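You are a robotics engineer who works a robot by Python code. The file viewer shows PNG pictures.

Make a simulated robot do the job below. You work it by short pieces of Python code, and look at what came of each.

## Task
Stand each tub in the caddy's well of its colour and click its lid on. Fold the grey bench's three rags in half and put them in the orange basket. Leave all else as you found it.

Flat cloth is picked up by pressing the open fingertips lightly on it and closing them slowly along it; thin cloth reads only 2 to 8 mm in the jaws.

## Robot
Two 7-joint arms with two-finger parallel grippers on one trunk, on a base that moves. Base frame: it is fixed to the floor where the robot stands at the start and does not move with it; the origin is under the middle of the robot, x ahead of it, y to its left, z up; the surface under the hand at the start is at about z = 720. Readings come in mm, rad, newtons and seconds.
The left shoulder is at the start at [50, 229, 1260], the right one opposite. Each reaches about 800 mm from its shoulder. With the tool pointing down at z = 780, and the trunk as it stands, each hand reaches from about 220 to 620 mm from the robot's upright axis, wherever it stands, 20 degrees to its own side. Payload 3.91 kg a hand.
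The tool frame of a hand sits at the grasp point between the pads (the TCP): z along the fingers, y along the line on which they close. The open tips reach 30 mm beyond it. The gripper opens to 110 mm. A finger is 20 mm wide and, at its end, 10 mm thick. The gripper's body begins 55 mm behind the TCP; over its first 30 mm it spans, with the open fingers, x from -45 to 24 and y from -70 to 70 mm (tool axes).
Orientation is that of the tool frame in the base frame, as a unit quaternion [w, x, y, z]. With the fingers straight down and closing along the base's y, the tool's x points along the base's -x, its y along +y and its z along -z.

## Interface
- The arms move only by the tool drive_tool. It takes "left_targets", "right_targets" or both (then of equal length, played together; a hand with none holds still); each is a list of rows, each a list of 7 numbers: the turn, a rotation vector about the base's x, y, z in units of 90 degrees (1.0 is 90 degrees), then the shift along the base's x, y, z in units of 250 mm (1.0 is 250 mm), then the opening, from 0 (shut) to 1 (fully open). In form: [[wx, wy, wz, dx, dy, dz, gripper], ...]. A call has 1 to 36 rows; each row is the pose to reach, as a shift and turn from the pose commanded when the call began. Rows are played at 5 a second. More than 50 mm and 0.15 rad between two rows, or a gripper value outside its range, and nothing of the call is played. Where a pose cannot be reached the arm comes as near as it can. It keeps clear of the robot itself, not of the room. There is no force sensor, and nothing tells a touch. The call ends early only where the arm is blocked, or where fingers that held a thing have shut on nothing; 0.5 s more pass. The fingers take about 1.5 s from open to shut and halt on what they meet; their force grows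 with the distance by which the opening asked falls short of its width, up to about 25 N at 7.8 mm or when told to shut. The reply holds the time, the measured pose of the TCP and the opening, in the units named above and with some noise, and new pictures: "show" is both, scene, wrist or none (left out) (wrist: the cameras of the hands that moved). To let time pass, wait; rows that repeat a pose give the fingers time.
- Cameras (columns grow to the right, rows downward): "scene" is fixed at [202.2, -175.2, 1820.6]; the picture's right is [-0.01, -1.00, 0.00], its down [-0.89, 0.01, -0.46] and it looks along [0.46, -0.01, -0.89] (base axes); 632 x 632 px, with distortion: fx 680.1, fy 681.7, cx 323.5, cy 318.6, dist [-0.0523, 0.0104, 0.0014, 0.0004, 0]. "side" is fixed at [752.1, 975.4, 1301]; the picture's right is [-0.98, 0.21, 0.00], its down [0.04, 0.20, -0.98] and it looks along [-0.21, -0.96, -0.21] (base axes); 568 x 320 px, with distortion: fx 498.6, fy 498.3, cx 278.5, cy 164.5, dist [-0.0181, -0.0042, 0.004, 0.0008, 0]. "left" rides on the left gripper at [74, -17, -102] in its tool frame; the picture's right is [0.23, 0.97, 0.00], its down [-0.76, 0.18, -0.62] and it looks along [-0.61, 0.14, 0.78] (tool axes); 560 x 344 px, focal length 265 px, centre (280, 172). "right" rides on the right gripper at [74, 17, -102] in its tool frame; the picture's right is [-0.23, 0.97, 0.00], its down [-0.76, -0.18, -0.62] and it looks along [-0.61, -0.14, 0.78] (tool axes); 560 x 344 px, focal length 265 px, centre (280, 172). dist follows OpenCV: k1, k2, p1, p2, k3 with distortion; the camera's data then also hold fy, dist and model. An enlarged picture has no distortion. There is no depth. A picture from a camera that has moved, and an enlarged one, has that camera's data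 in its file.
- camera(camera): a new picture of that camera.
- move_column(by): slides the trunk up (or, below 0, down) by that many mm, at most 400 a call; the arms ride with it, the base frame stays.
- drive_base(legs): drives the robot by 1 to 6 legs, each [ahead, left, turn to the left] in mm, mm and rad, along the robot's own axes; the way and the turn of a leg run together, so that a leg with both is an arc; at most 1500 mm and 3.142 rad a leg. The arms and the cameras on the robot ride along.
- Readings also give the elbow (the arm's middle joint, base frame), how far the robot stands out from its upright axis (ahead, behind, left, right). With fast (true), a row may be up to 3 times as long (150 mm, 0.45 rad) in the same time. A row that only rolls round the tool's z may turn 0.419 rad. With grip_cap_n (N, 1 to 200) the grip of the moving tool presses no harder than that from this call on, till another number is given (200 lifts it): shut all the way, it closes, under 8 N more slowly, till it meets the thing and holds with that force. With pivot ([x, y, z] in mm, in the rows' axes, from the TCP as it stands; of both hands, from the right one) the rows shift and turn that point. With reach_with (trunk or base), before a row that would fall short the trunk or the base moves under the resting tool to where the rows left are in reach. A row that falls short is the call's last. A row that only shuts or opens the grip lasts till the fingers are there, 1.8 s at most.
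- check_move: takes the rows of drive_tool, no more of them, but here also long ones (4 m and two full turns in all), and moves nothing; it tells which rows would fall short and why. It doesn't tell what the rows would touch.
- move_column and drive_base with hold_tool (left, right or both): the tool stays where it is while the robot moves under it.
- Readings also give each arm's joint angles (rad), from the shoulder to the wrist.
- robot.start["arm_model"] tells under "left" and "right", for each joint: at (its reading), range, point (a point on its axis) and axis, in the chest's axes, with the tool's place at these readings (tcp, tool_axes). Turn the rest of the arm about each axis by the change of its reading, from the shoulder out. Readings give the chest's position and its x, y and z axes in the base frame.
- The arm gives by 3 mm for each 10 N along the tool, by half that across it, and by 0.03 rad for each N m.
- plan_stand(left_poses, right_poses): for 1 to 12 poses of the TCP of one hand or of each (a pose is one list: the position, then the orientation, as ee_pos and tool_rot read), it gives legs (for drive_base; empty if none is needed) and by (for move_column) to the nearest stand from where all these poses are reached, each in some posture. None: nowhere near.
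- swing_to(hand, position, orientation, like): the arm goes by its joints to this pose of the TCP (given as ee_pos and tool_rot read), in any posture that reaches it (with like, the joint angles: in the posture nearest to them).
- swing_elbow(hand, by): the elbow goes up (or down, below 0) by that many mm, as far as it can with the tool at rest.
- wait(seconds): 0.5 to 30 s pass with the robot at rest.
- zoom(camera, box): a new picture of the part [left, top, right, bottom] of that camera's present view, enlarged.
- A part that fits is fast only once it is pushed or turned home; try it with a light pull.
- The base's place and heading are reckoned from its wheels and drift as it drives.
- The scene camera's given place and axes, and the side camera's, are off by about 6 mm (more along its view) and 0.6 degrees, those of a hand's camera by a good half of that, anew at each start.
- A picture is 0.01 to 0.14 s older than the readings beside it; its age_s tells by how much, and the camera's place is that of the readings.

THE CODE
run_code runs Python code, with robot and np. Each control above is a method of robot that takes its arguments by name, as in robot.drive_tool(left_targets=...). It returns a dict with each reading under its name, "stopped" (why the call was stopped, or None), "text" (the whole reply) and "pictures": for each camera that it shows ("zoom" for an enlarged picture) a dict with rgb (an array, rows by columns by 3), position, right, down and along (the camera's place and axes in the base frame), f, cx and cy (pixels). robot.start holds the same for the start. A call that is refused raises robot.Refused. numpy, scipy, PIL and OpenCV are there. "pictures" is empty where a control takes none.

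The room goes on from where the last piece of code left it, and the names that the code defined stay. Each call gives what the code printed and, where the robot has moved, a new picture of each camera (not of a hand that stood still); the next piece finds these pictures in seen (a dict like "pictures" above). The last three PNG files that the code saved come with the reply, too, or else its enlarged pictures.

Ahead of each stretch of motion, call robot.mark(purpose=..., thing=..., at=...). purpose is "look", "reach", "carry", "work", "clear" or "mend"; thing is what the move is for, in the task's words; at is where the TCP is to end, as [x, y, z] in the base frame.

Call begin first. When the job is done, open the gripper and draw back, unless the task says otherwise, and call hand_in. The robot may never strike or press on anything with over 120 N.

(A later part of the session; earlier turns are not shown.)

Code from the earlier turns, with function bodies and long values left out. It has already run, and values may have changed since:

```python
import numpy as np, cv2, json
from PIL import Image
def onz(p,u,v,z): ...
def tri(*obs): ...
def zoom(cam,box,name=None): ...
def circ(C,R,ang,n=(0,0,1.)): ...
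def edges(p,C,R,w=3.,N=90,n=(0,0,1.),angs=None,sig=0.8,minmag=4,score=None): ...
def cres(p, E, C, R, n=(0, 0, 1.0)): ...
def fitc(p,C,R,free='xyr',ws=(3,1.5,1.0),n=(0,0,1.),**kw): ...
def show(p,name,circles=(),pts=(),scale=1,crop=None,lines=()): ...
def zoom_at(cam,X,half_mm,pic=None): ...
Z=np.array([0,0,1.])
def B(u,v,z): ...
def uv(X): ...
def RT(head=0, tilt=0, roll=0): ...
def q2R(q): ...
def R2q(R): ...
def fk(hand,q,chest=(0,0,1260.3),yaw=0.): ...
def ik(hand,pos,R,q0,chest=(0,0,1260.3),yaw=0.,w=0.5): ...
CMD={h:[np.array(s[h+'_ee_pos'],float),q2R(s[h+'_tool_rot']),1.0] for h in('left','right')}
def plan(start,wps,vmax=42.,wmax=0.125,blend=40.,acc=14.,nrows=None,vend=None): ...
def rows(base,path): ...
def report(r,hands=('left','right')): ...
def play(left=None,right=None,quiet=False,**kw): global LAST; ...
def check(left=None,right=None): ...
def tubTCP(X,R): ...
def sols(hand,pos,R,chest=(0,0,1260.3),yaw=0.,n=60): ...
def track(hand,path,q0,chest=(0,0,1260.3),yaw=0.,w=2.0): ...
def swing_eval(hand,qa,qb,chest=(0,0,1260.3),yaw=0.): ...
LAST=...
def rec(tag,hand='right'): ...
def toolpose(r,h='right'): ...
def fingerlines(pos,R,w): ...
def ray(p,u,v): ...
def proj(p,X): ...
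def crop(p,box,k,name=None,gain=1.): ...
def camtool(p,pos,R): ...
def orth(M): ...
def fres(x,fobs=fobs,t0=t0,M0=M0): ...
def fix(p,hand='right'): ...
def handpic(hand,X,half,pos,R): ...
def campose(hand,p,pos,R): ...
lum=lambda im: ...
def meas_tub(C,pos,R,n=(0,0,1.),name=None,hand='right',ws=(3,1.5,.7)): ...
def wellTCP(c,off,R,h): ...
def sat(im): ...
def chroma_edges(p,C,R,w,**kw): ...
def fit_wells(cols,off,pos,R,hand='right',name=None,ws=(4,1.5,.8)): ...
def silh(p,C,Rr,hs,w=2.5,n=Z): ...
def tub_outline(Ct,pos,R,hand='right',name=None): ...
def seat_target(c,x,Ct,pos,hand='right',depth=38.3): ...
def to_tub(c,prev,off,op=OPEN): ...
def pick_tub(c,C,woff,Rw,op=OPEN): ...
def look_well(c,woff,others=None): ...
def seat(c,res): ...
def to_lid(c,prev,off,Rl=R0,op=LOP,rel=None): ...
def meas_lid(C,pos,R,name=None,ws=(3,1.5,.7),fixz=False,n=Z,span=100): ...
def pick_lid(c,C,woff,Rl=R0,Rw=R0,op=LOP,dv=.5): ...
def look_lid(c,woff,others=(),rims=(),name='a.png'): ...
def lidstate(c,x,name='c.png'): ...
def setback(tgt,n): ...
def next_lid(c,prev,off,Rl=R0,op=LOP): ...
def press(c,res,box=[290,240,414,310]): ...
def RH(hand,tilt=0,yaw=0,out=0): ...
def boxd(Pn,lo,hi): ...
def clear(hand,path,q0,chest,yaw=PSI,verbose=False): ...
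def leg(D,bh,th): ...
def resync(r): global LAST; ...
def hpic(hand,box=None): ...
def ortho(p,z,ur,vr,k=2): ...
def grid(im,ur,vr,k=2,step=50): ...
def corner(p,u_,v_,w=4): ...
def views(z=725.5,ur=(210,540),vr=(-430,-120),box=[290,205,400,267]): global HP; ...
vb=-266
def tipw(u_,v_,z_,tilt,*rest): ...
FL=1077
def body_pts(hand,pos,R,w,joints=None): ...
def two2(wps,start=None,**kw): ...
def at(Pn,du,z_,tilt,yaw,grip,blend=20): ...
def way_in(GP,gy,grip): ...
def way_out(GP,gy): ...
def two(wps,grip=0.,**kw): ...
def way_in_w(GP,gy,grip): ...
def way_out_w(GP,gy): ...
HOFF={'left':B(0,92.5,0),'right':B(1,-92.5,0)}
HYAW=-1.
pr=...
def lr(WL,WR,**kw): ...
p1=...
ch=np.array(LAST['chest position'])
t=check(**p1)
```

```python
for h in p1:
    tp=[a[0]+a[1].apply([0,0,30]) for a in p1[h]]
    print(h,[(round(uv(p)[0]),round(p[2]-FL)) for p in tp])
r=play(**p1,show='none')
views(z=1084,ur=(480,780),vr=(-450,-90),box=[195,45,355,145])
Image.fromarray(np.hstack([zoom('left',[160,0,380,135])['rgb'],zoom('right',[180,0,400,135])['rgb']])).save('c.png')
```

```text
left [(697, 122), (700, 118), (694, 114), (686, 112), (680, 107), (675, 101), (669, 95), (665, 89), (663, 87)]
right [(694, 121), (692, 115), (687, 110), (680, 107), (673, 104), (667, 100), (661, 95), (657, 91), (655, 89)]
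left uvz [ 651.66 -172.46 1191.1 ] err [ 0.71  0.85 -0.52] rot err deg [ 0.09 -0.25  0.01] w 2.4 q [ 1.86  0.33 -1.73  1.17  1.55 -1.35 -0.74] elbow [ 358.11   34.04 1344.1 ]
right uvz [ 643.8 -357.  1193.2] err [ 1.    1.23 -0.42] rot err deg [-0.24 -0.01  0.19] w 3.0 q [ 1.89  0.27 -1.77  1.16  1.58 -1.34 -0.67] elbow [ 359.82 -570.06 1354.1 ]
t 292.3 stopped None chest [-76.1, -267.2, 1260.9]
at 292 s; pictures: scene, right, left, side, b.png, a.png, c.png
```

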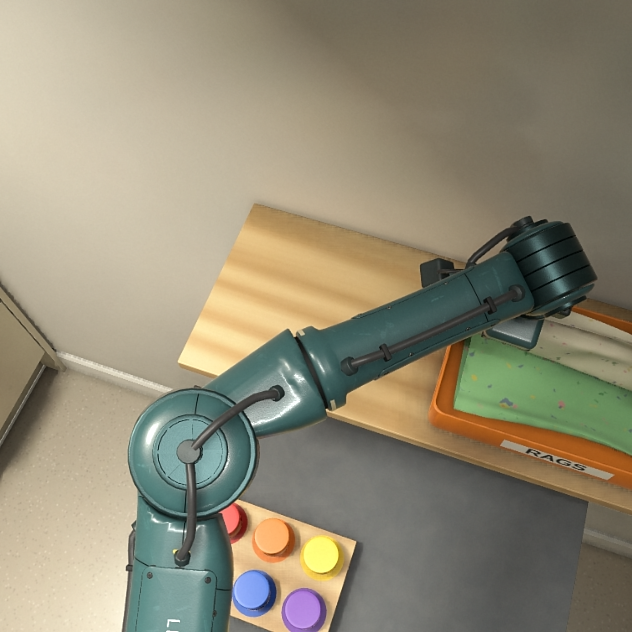

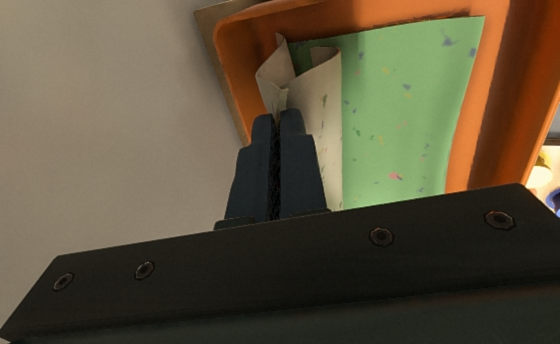

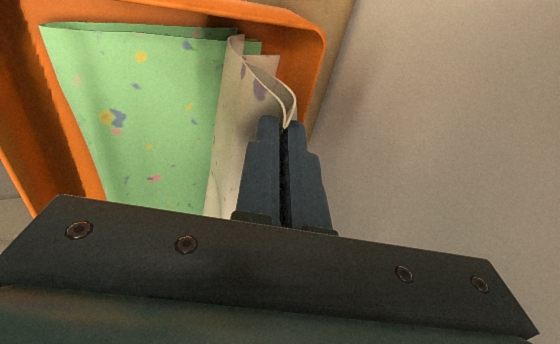

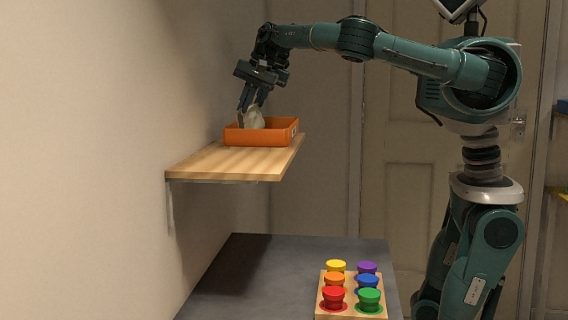

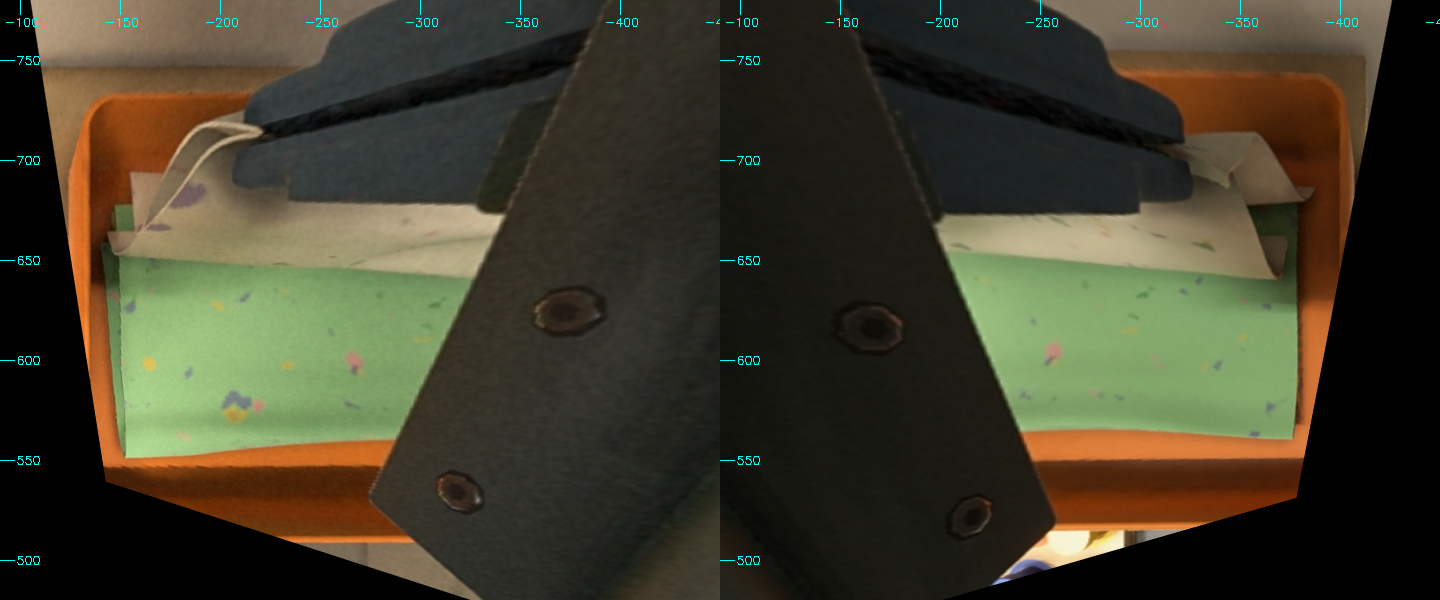

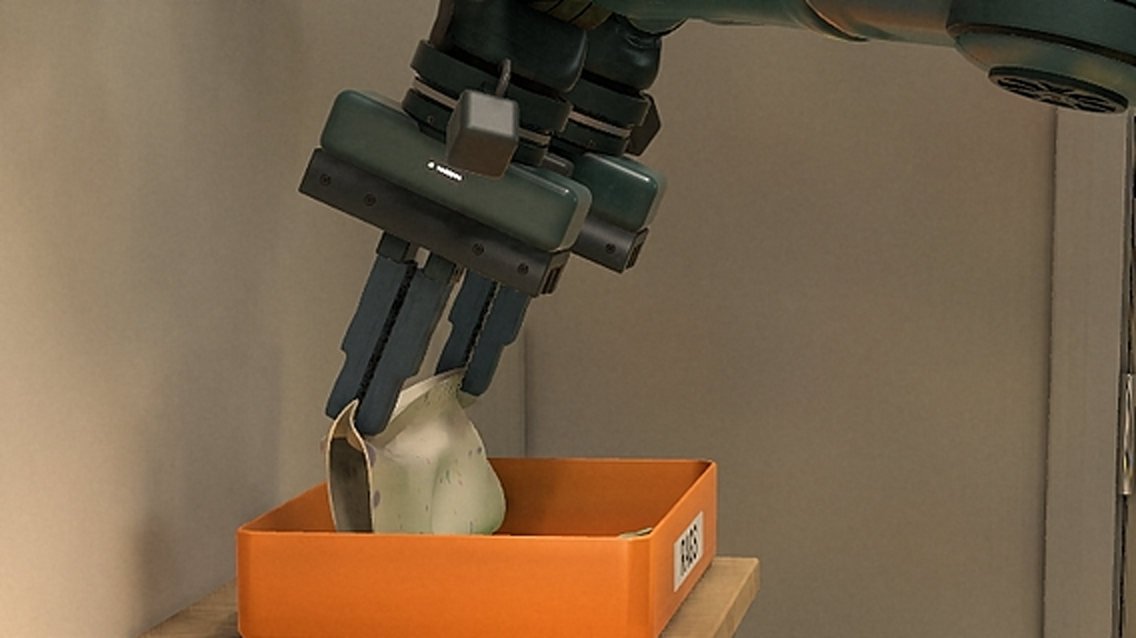

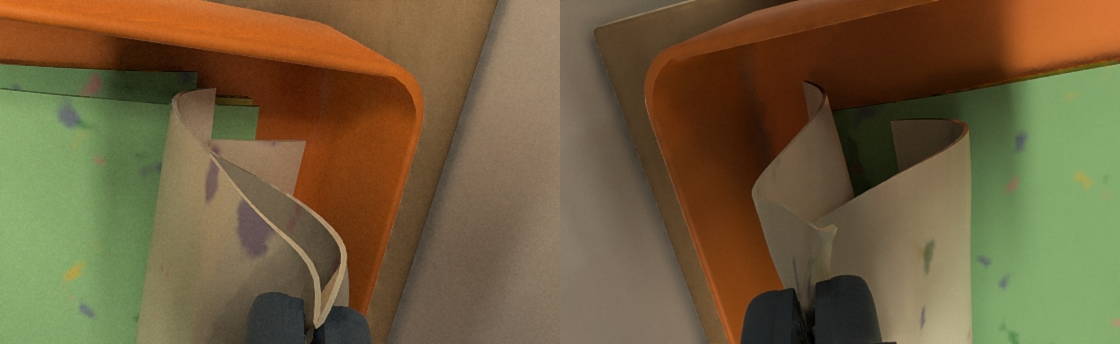

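```python
p2=lr([(640,73,22,12),(607,54,19,15),(573,27,16,6)],
      [(634,76,22,12),(605,55,19,15),(575,27,16,6)],vmax=14,acc=7,vend=5)
ch=np.array(LAST['chest position'])
t=check(**p2);print(len(p2['left']),t)
if 'every row is in reach' in t:
    robot.mark(purpose='carry',thing='folded white rag into the orange basket',at=p2['right'][-1][0].round().tolist())
    r=play(**p2,show='none')
    views(z=1087,ur=(480,780),vr=(-450,-90),box=[195,45,355,145])
    Image.fromarray(np.hstack([zoom('left',[225,50,445,185])['rgb'],zoom('right',[115,45,335,180])['rgb']])).save('c.png')
```

```text
10 every row is in reach
left uvz [ 564.6  -172.58 1132.7 ] err [ 0.19  0.91 -0.14] rot err deg [0.01 0.12 0.11] w 2.4 q [ 1.81  0.48 -1.74  1.56  1.54 -1.38 -0.51] elbow [ 347.     78.96 1327.1 ]
right uvz [ 567.66 -357.28 1133.2 ] err [0.35 1.17 0.36] rot err deg [-0.14 -0.1   0.27] w 3.0 q [ 1.86  0.4  -1.81  1.51  1.59 -1.34 -0.45] elbow [ 352.42 -608.02 1340.9 ]
t 294.8 stopped None chest [-76.2, -267.2, 1262.4]
at 295 s; pictures: scene, right, left, side, b.png, a.png, c.png
```

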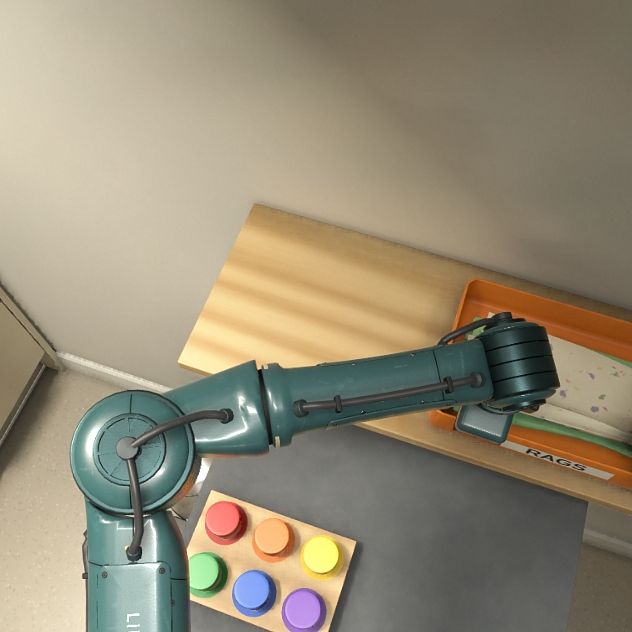

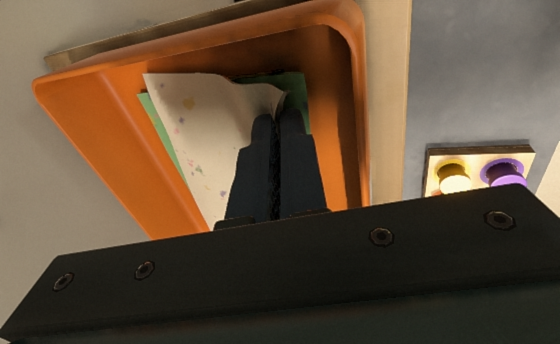

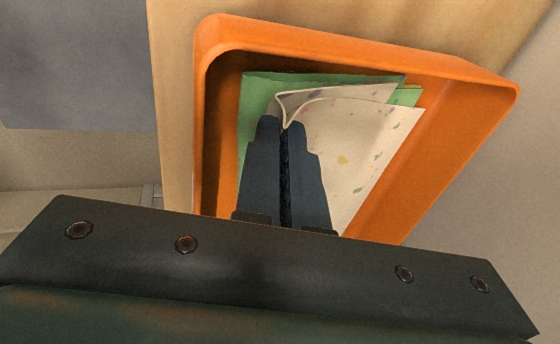

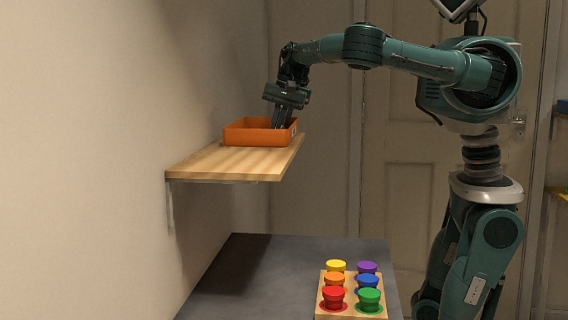

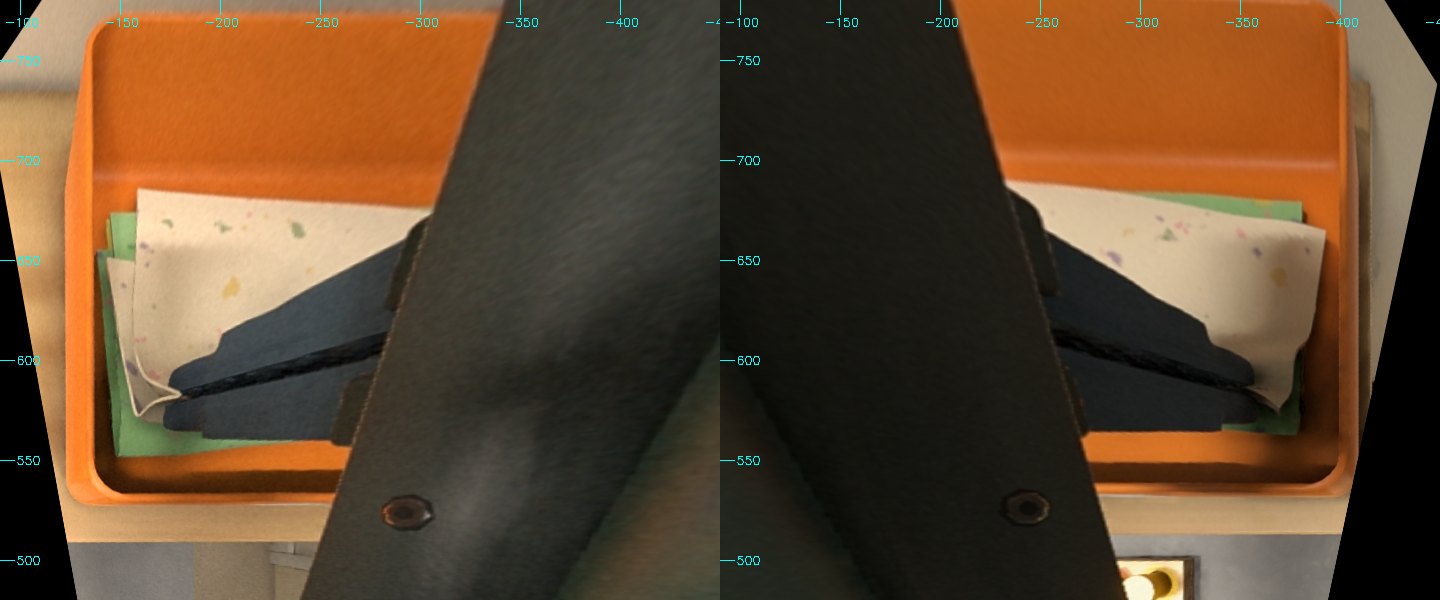

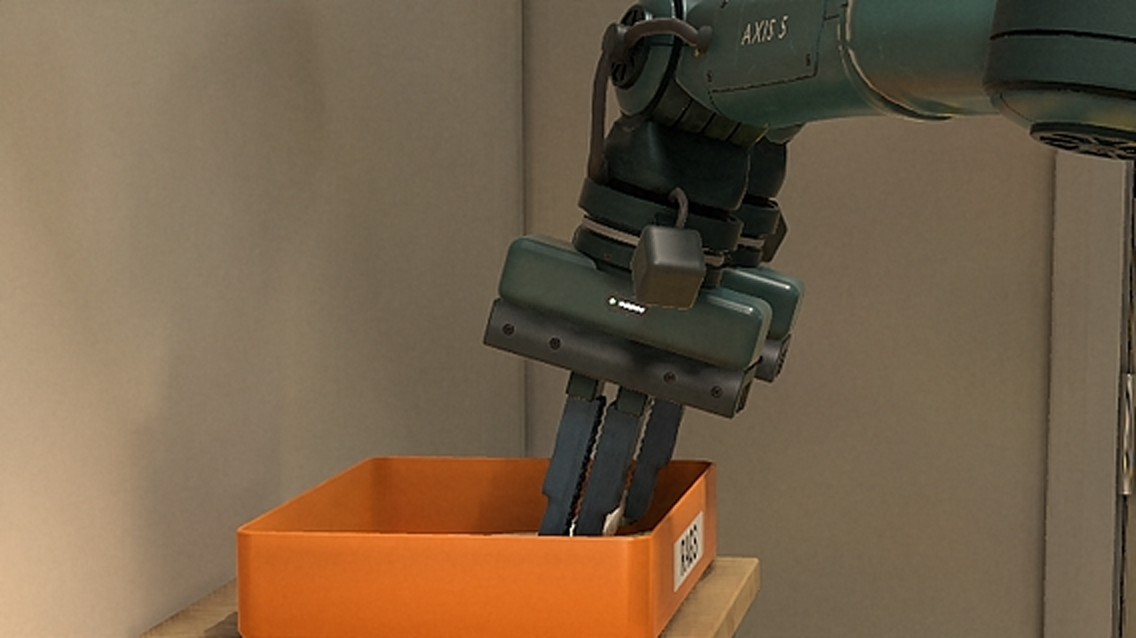

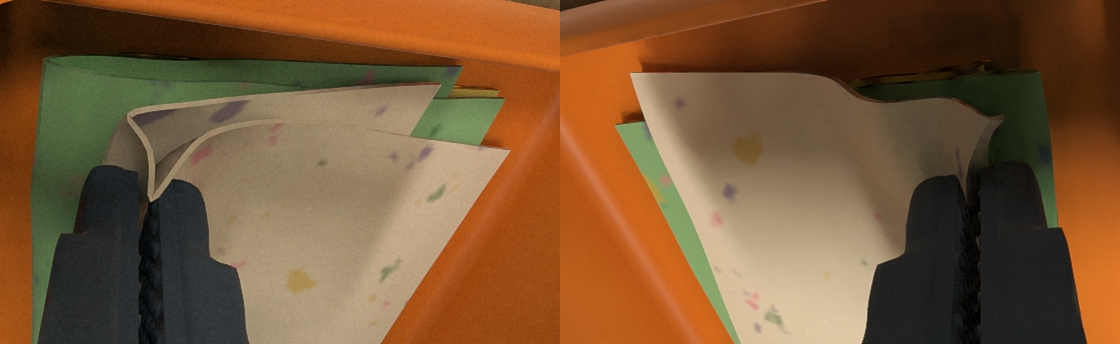

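```python
o=21/110
robot.mark(purpose='clear',thing='white rag: let go in the orange basket',at=(CMD['right'][0]+Z*70).round().tolist())
r=play(**{h:[[CMD[h][0],CMD[h][1],o]] for h in CMD},show='none')
views(z=1087,ur=(480,780),vr=(-450,-90),box=[195,45,355,145])
Image.fromarray(np.hstack([zoom('left',[225,50,445,185])['rgb'],zoom('right',[115,45,335,180])['rgb']])).save('c.png')
```

```text
left uvz [ 564.66 -172.45 1132.7 ] err [ 0.29  1.01 -0.14] rot err deg [0.01 0.12 0.11] w 20.4 q [ 1.81  0.48 -1.74  1.56  1.54 -1.38 -0.51] elbow [ 347.     78.96 1327.1 ]
right uvz [ 567.53 -357.22 1133.1 ] err [0.25 1.27 0.26] rot err deg [-0.14 -0.1   0.27] w 21.0 q [ 1.86  0.4  -1.81  1.51  1.59 -1.34 -0.45] elbow [ 352.42 -608.02 1340.9 ]
t 295.3 stopped None chest [-76.3, -267.2, 1262.4]
at 295 s; pictures: scene, right, left, side, b.png, a.png, c.png
```

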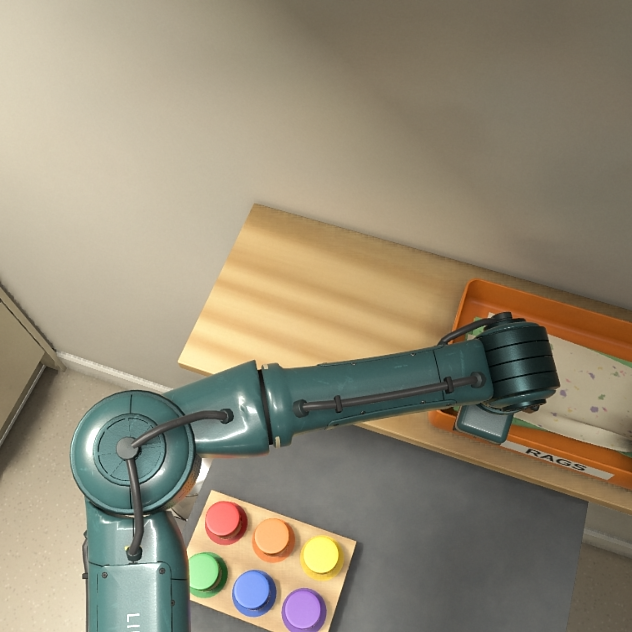

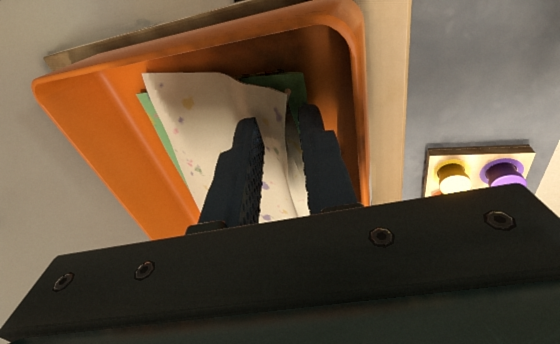

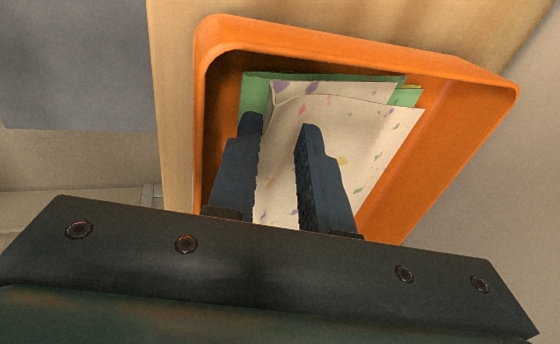

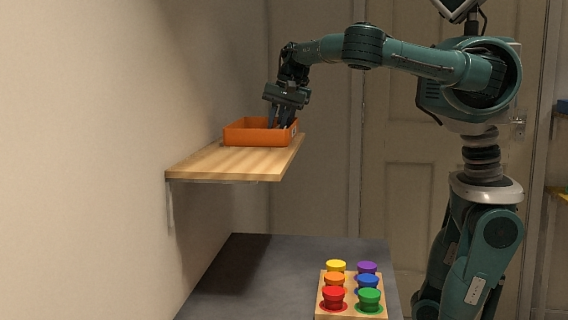

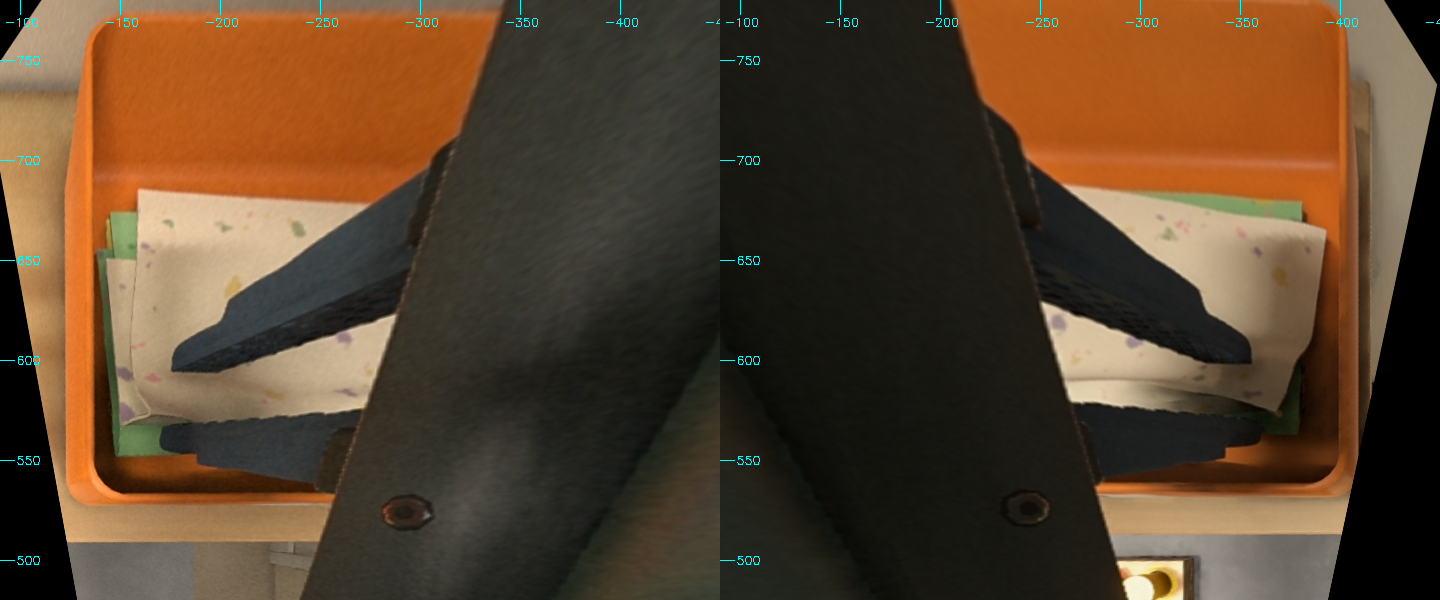

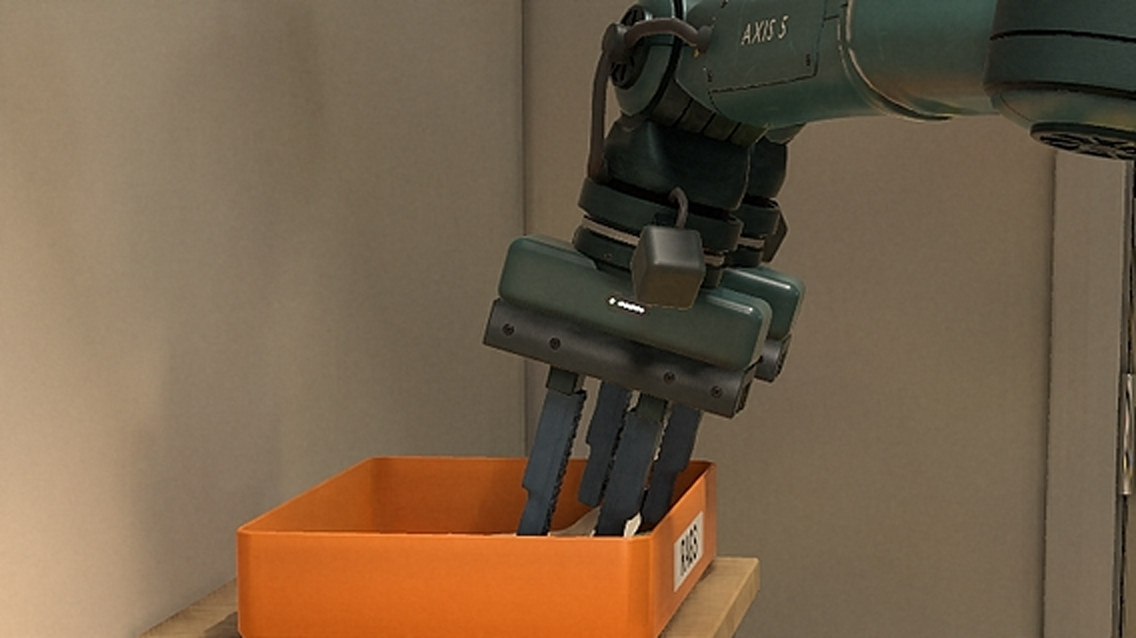

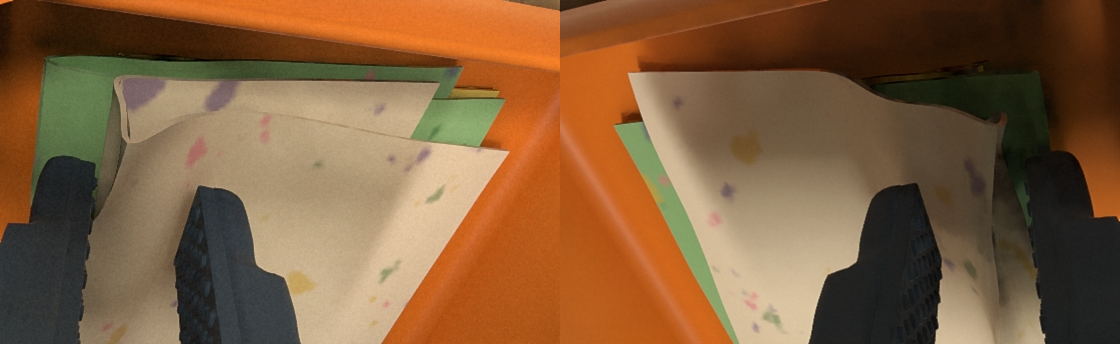

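```python
def lro(WL,WR,**kw):
    out={}
    for h,Ws in(('left',WL),('right',WR)):
        if Ws is None: continue
        W=[]
        for (u_,z_,tl,g,bl) in Ws:
            w=tipw(u_,vb,FL+z_,tl)
            W.append([B(*w[:3])+HOFF[h],RH(h,tl,HYAW),g,bl])
        out[h]=plan(CMD[h],W,**kw);kw=dict(kw,nrows=len(out[h]))
    return out
p3=lro([(569,36,14,o,5),(569,56,12,o,5)],[(571,36,14,o,5),(571,56,12,o,5)],vmax=12,acc=6,vend=5)
for h in p3: print(h,len(p3[h]),clear(h,p3[h],LAST[h+'_joint angles'],ch))
r=play(**p3,show='none')
views(z=1087,ur=(480,780),vr=(-450,-90),box=[195,45,355,145])
Image.fromarray(np.hstack([zoom('left',[225,35,445,170])['rgb'],zoom('right',[115,35,335,170])['rgb']])).save('c.png')
```

```text
left 5 ({'shelf': (29, 0, 0), 'bk_front': (10, 0, 3), 'bk_l': (36, 0, 12)}, np.float64(0.0), array([1.11, 0.86, 0.83, 0.96, 1.22, 0.53, 2.43]), array([ 1.85,  0.46, -1.7 ,  1.48,  1.65, -1.47, -0.57]), array([ 347.,   71., 1338.]))
right 5 ({'shelf': (29, 0, 20), 'bk_front': (12, 0, 33), 'bk_r': (28, 0, 10), 'bracket2': (52, 0, 30)}, np.float64(0.0), array([1.08, 0.78, 0.76, 1.01, 1.17, 0.57, 2.48]), array([ 1.89,  0.38, -1.77,  1.43,  1.69, -1.44, -0.52]), array([ 352., -603., 1350.]))
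left uvz [ 562.46 -171.98 1161.8 ] err [ 0.24  1.53 -0.54] rot err deg [ 0.05 -0.23 -0.04] w 20.4 q [ 1.87  0.46 -1.73  1.49  1.66 -1.46 -0.57] elbow [ 345.71   71.14 1342.1 ]
right uvz [ 565.94 -356.95 1162.5 ] err [0.7  1.4  0.16] rot err deg [-0.02  0.04  0.3 ] w 21.0 q [ 1.89  0.37 -1.76  1.42  1.69 -1.44 -0.53] elbow [ 352.26 -601.48 1348.8 ]
t 296.7 stopped None chest [-76.2, -267.0, 1261.4]
at 297 s; pictures: scene, right, left, side, b.png, a.png, c.png
```

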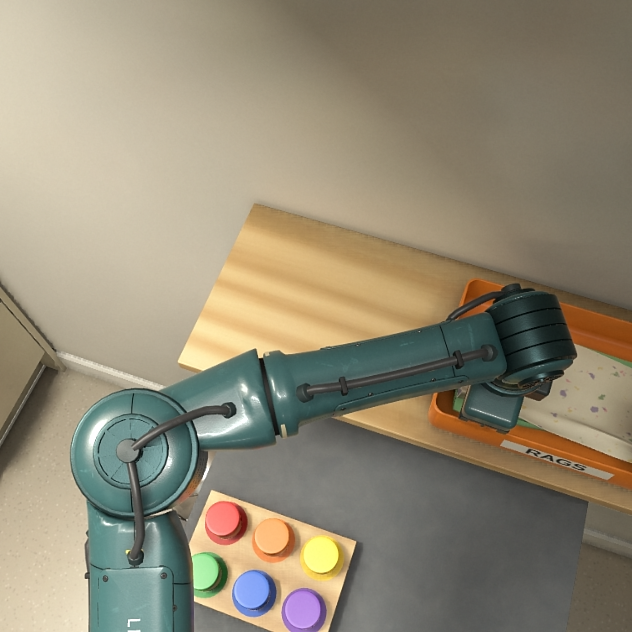

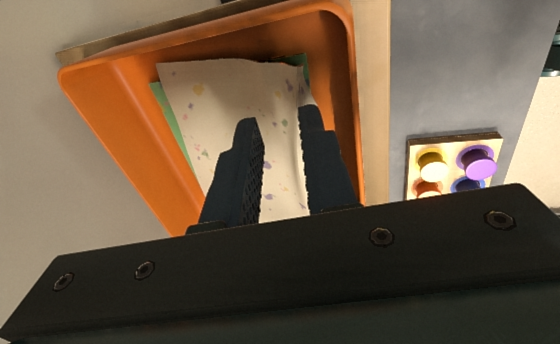

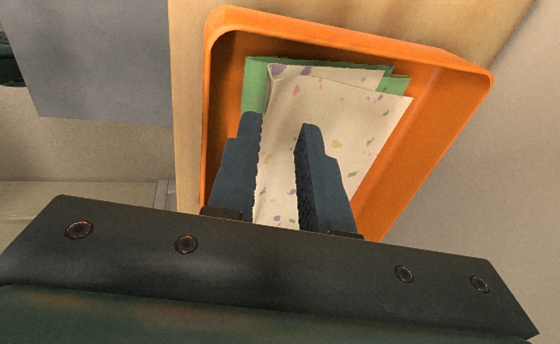

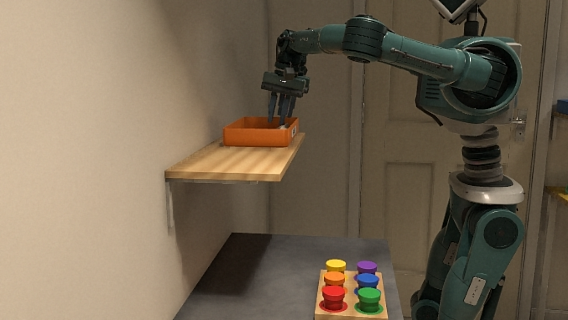

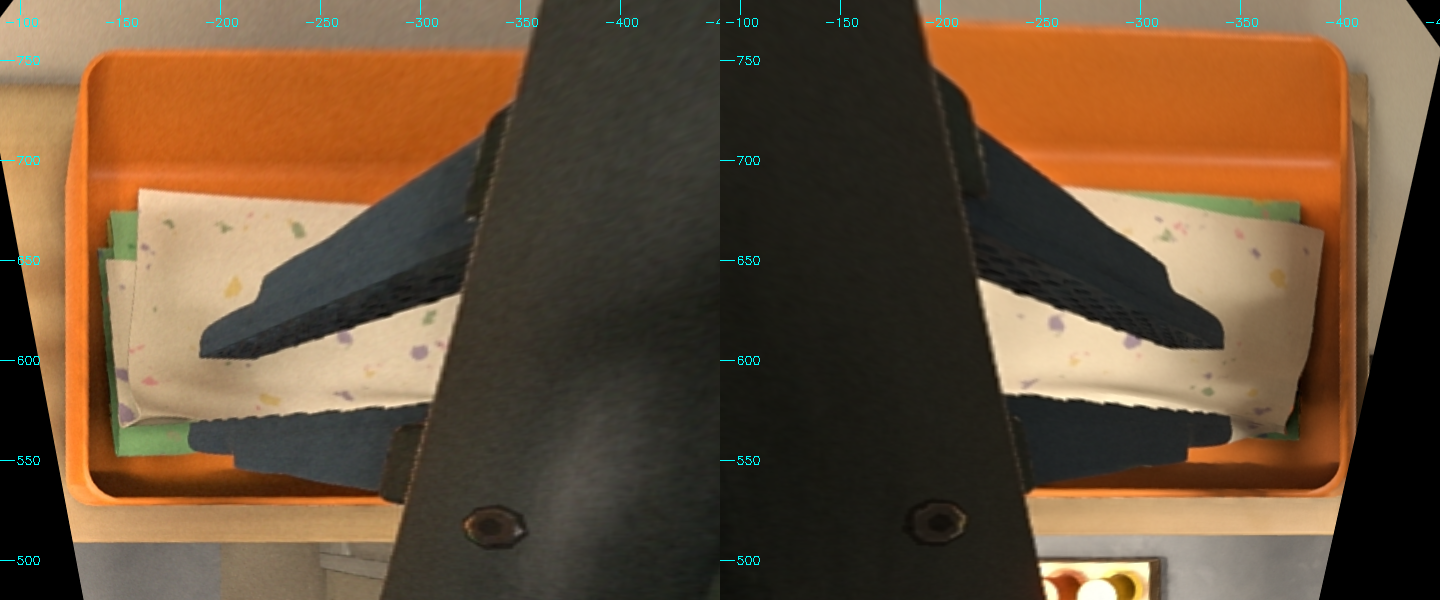

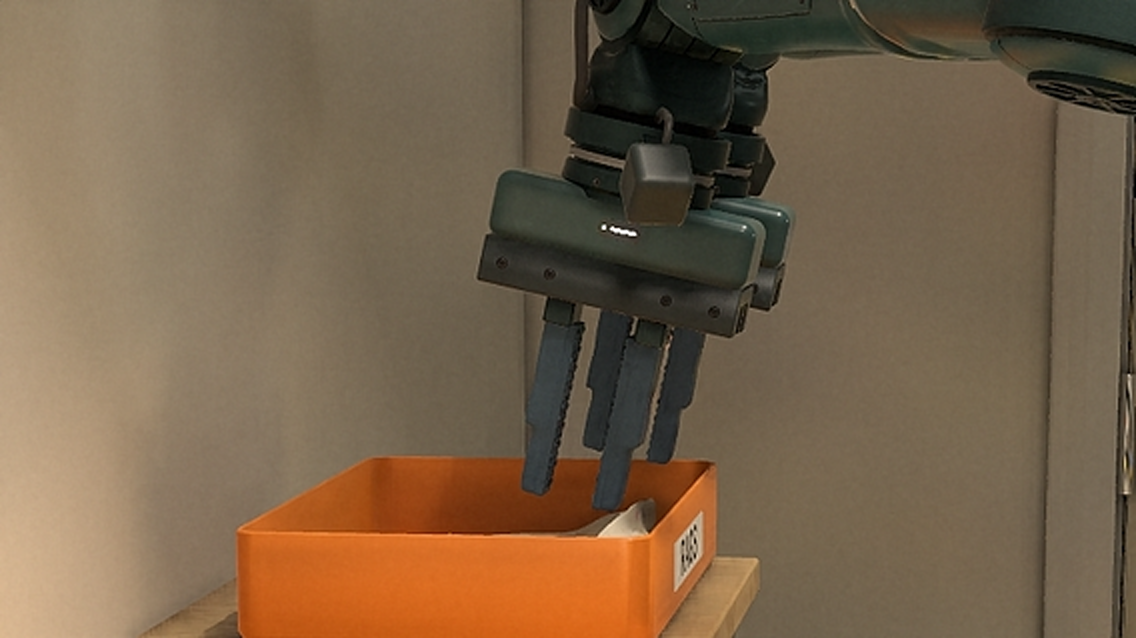

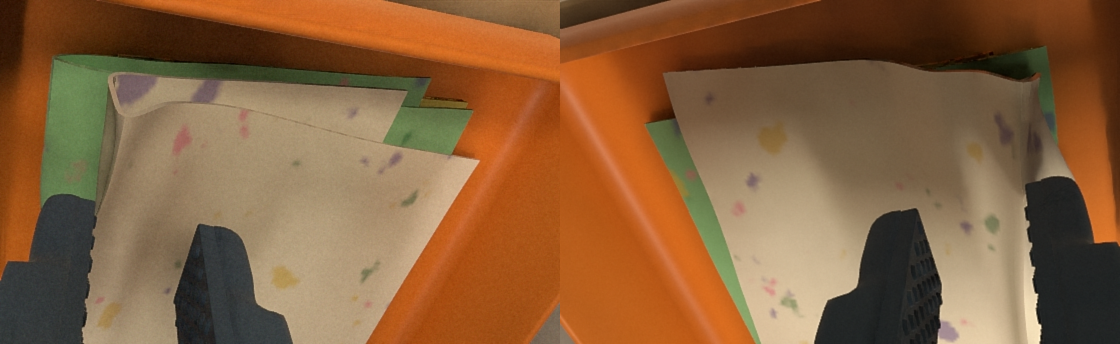

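```python
show(zoom('left',[235,45,345,125]),'a.png',scale=2)
show(zoom('right',[235,40,345,120]),'b.png',scale=2)
show(zoom('side',[245,105,305,141]),'c.png',scale=2)
```

```text
at 297 s; pictures: a.png, b.png, c.png
```

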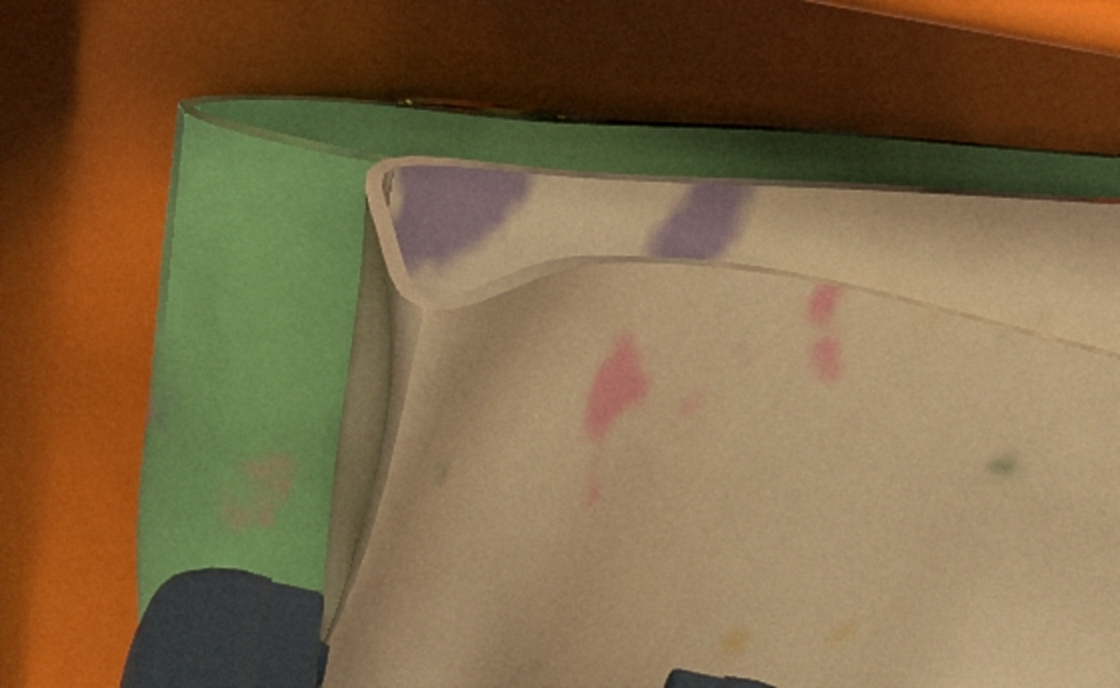

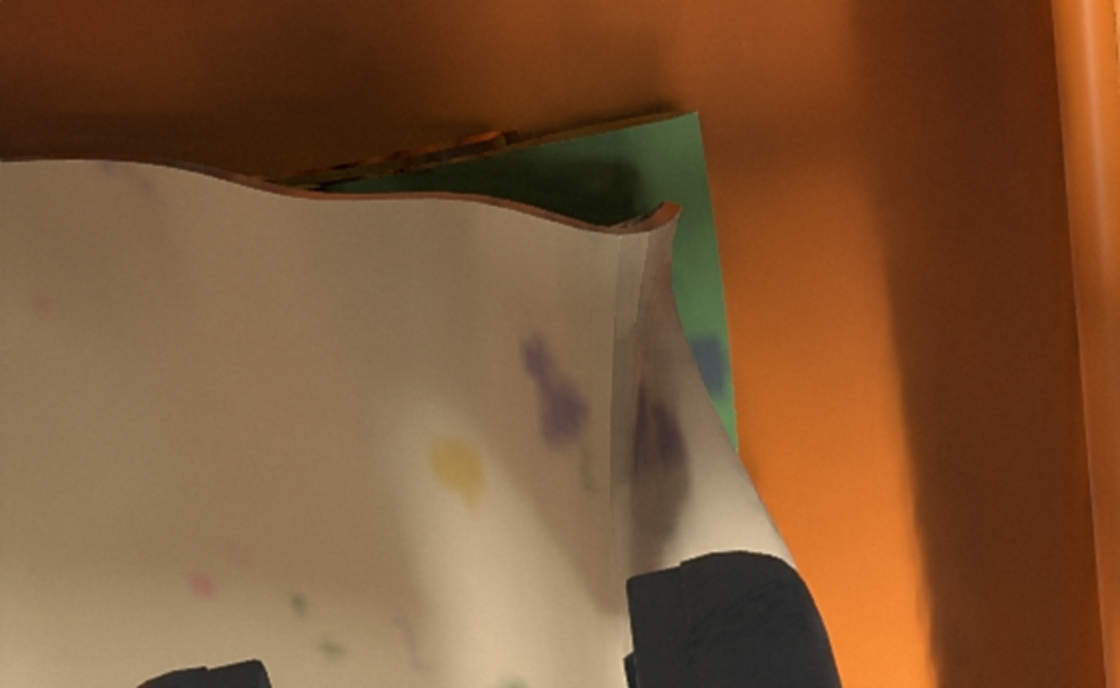

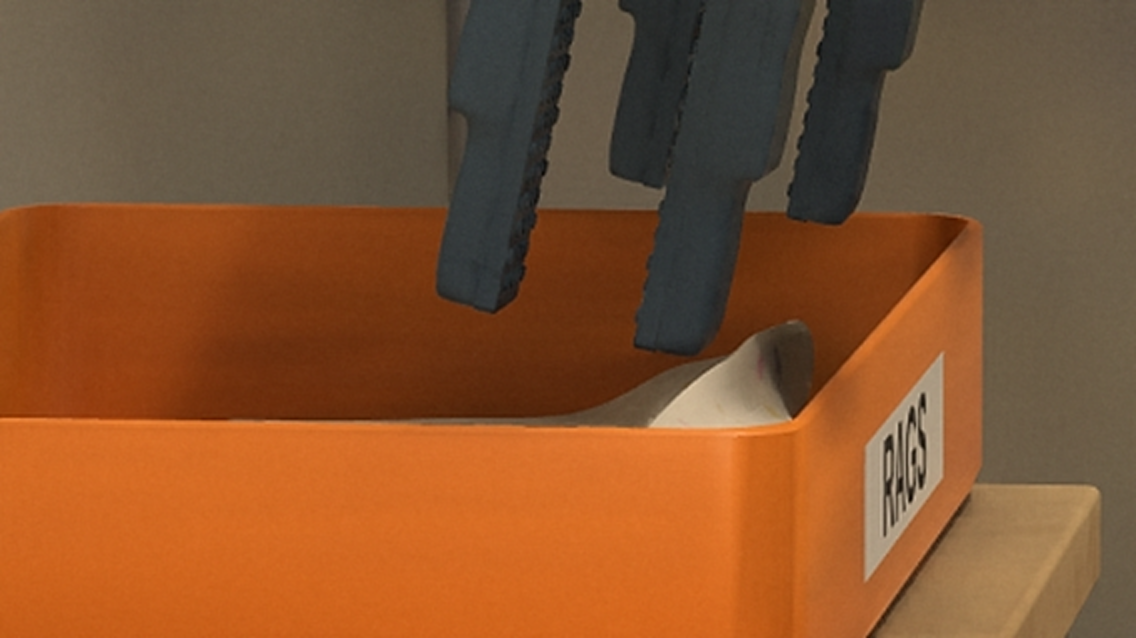

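```python
p4=lro([(586,44,8,0.,8),(590,22,6,0.,8),(574,20,6,0.,5),(557,20,6,0.,5)],None,vmax=9,acc=5,vend=4)
print(len(p4['left']),check(**p4),clear('left',p4['left'],LAST['left_joint angles'],ch))
tp=[a[0]+a[1].apply([0,0,30]) for a in p4['left']]
print([(round(uv(p)[0]),round(p[2]-FL),round(a[2]*110)) for p,a in zip(tp,p4['left'])])
robot.mark(purpose='work',thing='white rag: smooth its crease flat',at=p4['left'][-1][0].round().tolist())
r=play(**p4,show='none')
views(z=1087,ur=(480,780),vr=(-450,-90),box=[195,45,355,145])
Image.fromarray(np.hstack([zoom('left',[225,35,445,170])['rgb'],zoom('right',[115,35,335,170])['rgb']])).save('c.png')
```

```text
11 every row is in reach ({'shelf': (24, 10, 0), 'bk_front': (7, 10, 3), 'bk_l': (36, 2, 10)}, np.float64(0.0), array([1.11, 0.78, 0.82, 1.06, 1.16, 0.52, 2.31]), array([ 1.8 ,  0.44, -1.74,  1.45,  1.7 , -1.47, -0.6 ]), array([ 352.,   66., 1324.]))
[(571, 54, 18), (577, 50, 11), (583, 45, 3), (587, 38, 0), (588, 30, 0), (588, 24, 0), (582, 21, 0), (574, 20, 0), (565, 20, 0), (559, 20, 0), (557, 20, 0)]
left uvz [ 553.69 -171.89 1126.4 ] err [ 0.39  1.57 -0.44] rot err deg [-0.14 -0.16 -0.12] w 0.0 q [ 1.79  0.45 -1.72  1.46  1.68 -1.48 -0.59] elbow [ 351.56   69.13 1320.8 ]
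t 299.3 stopped None chest [-76.2, -267.2, 1261.4]
at 299 s; pictures: scene, left, side, b.png, a.png, c.png
```

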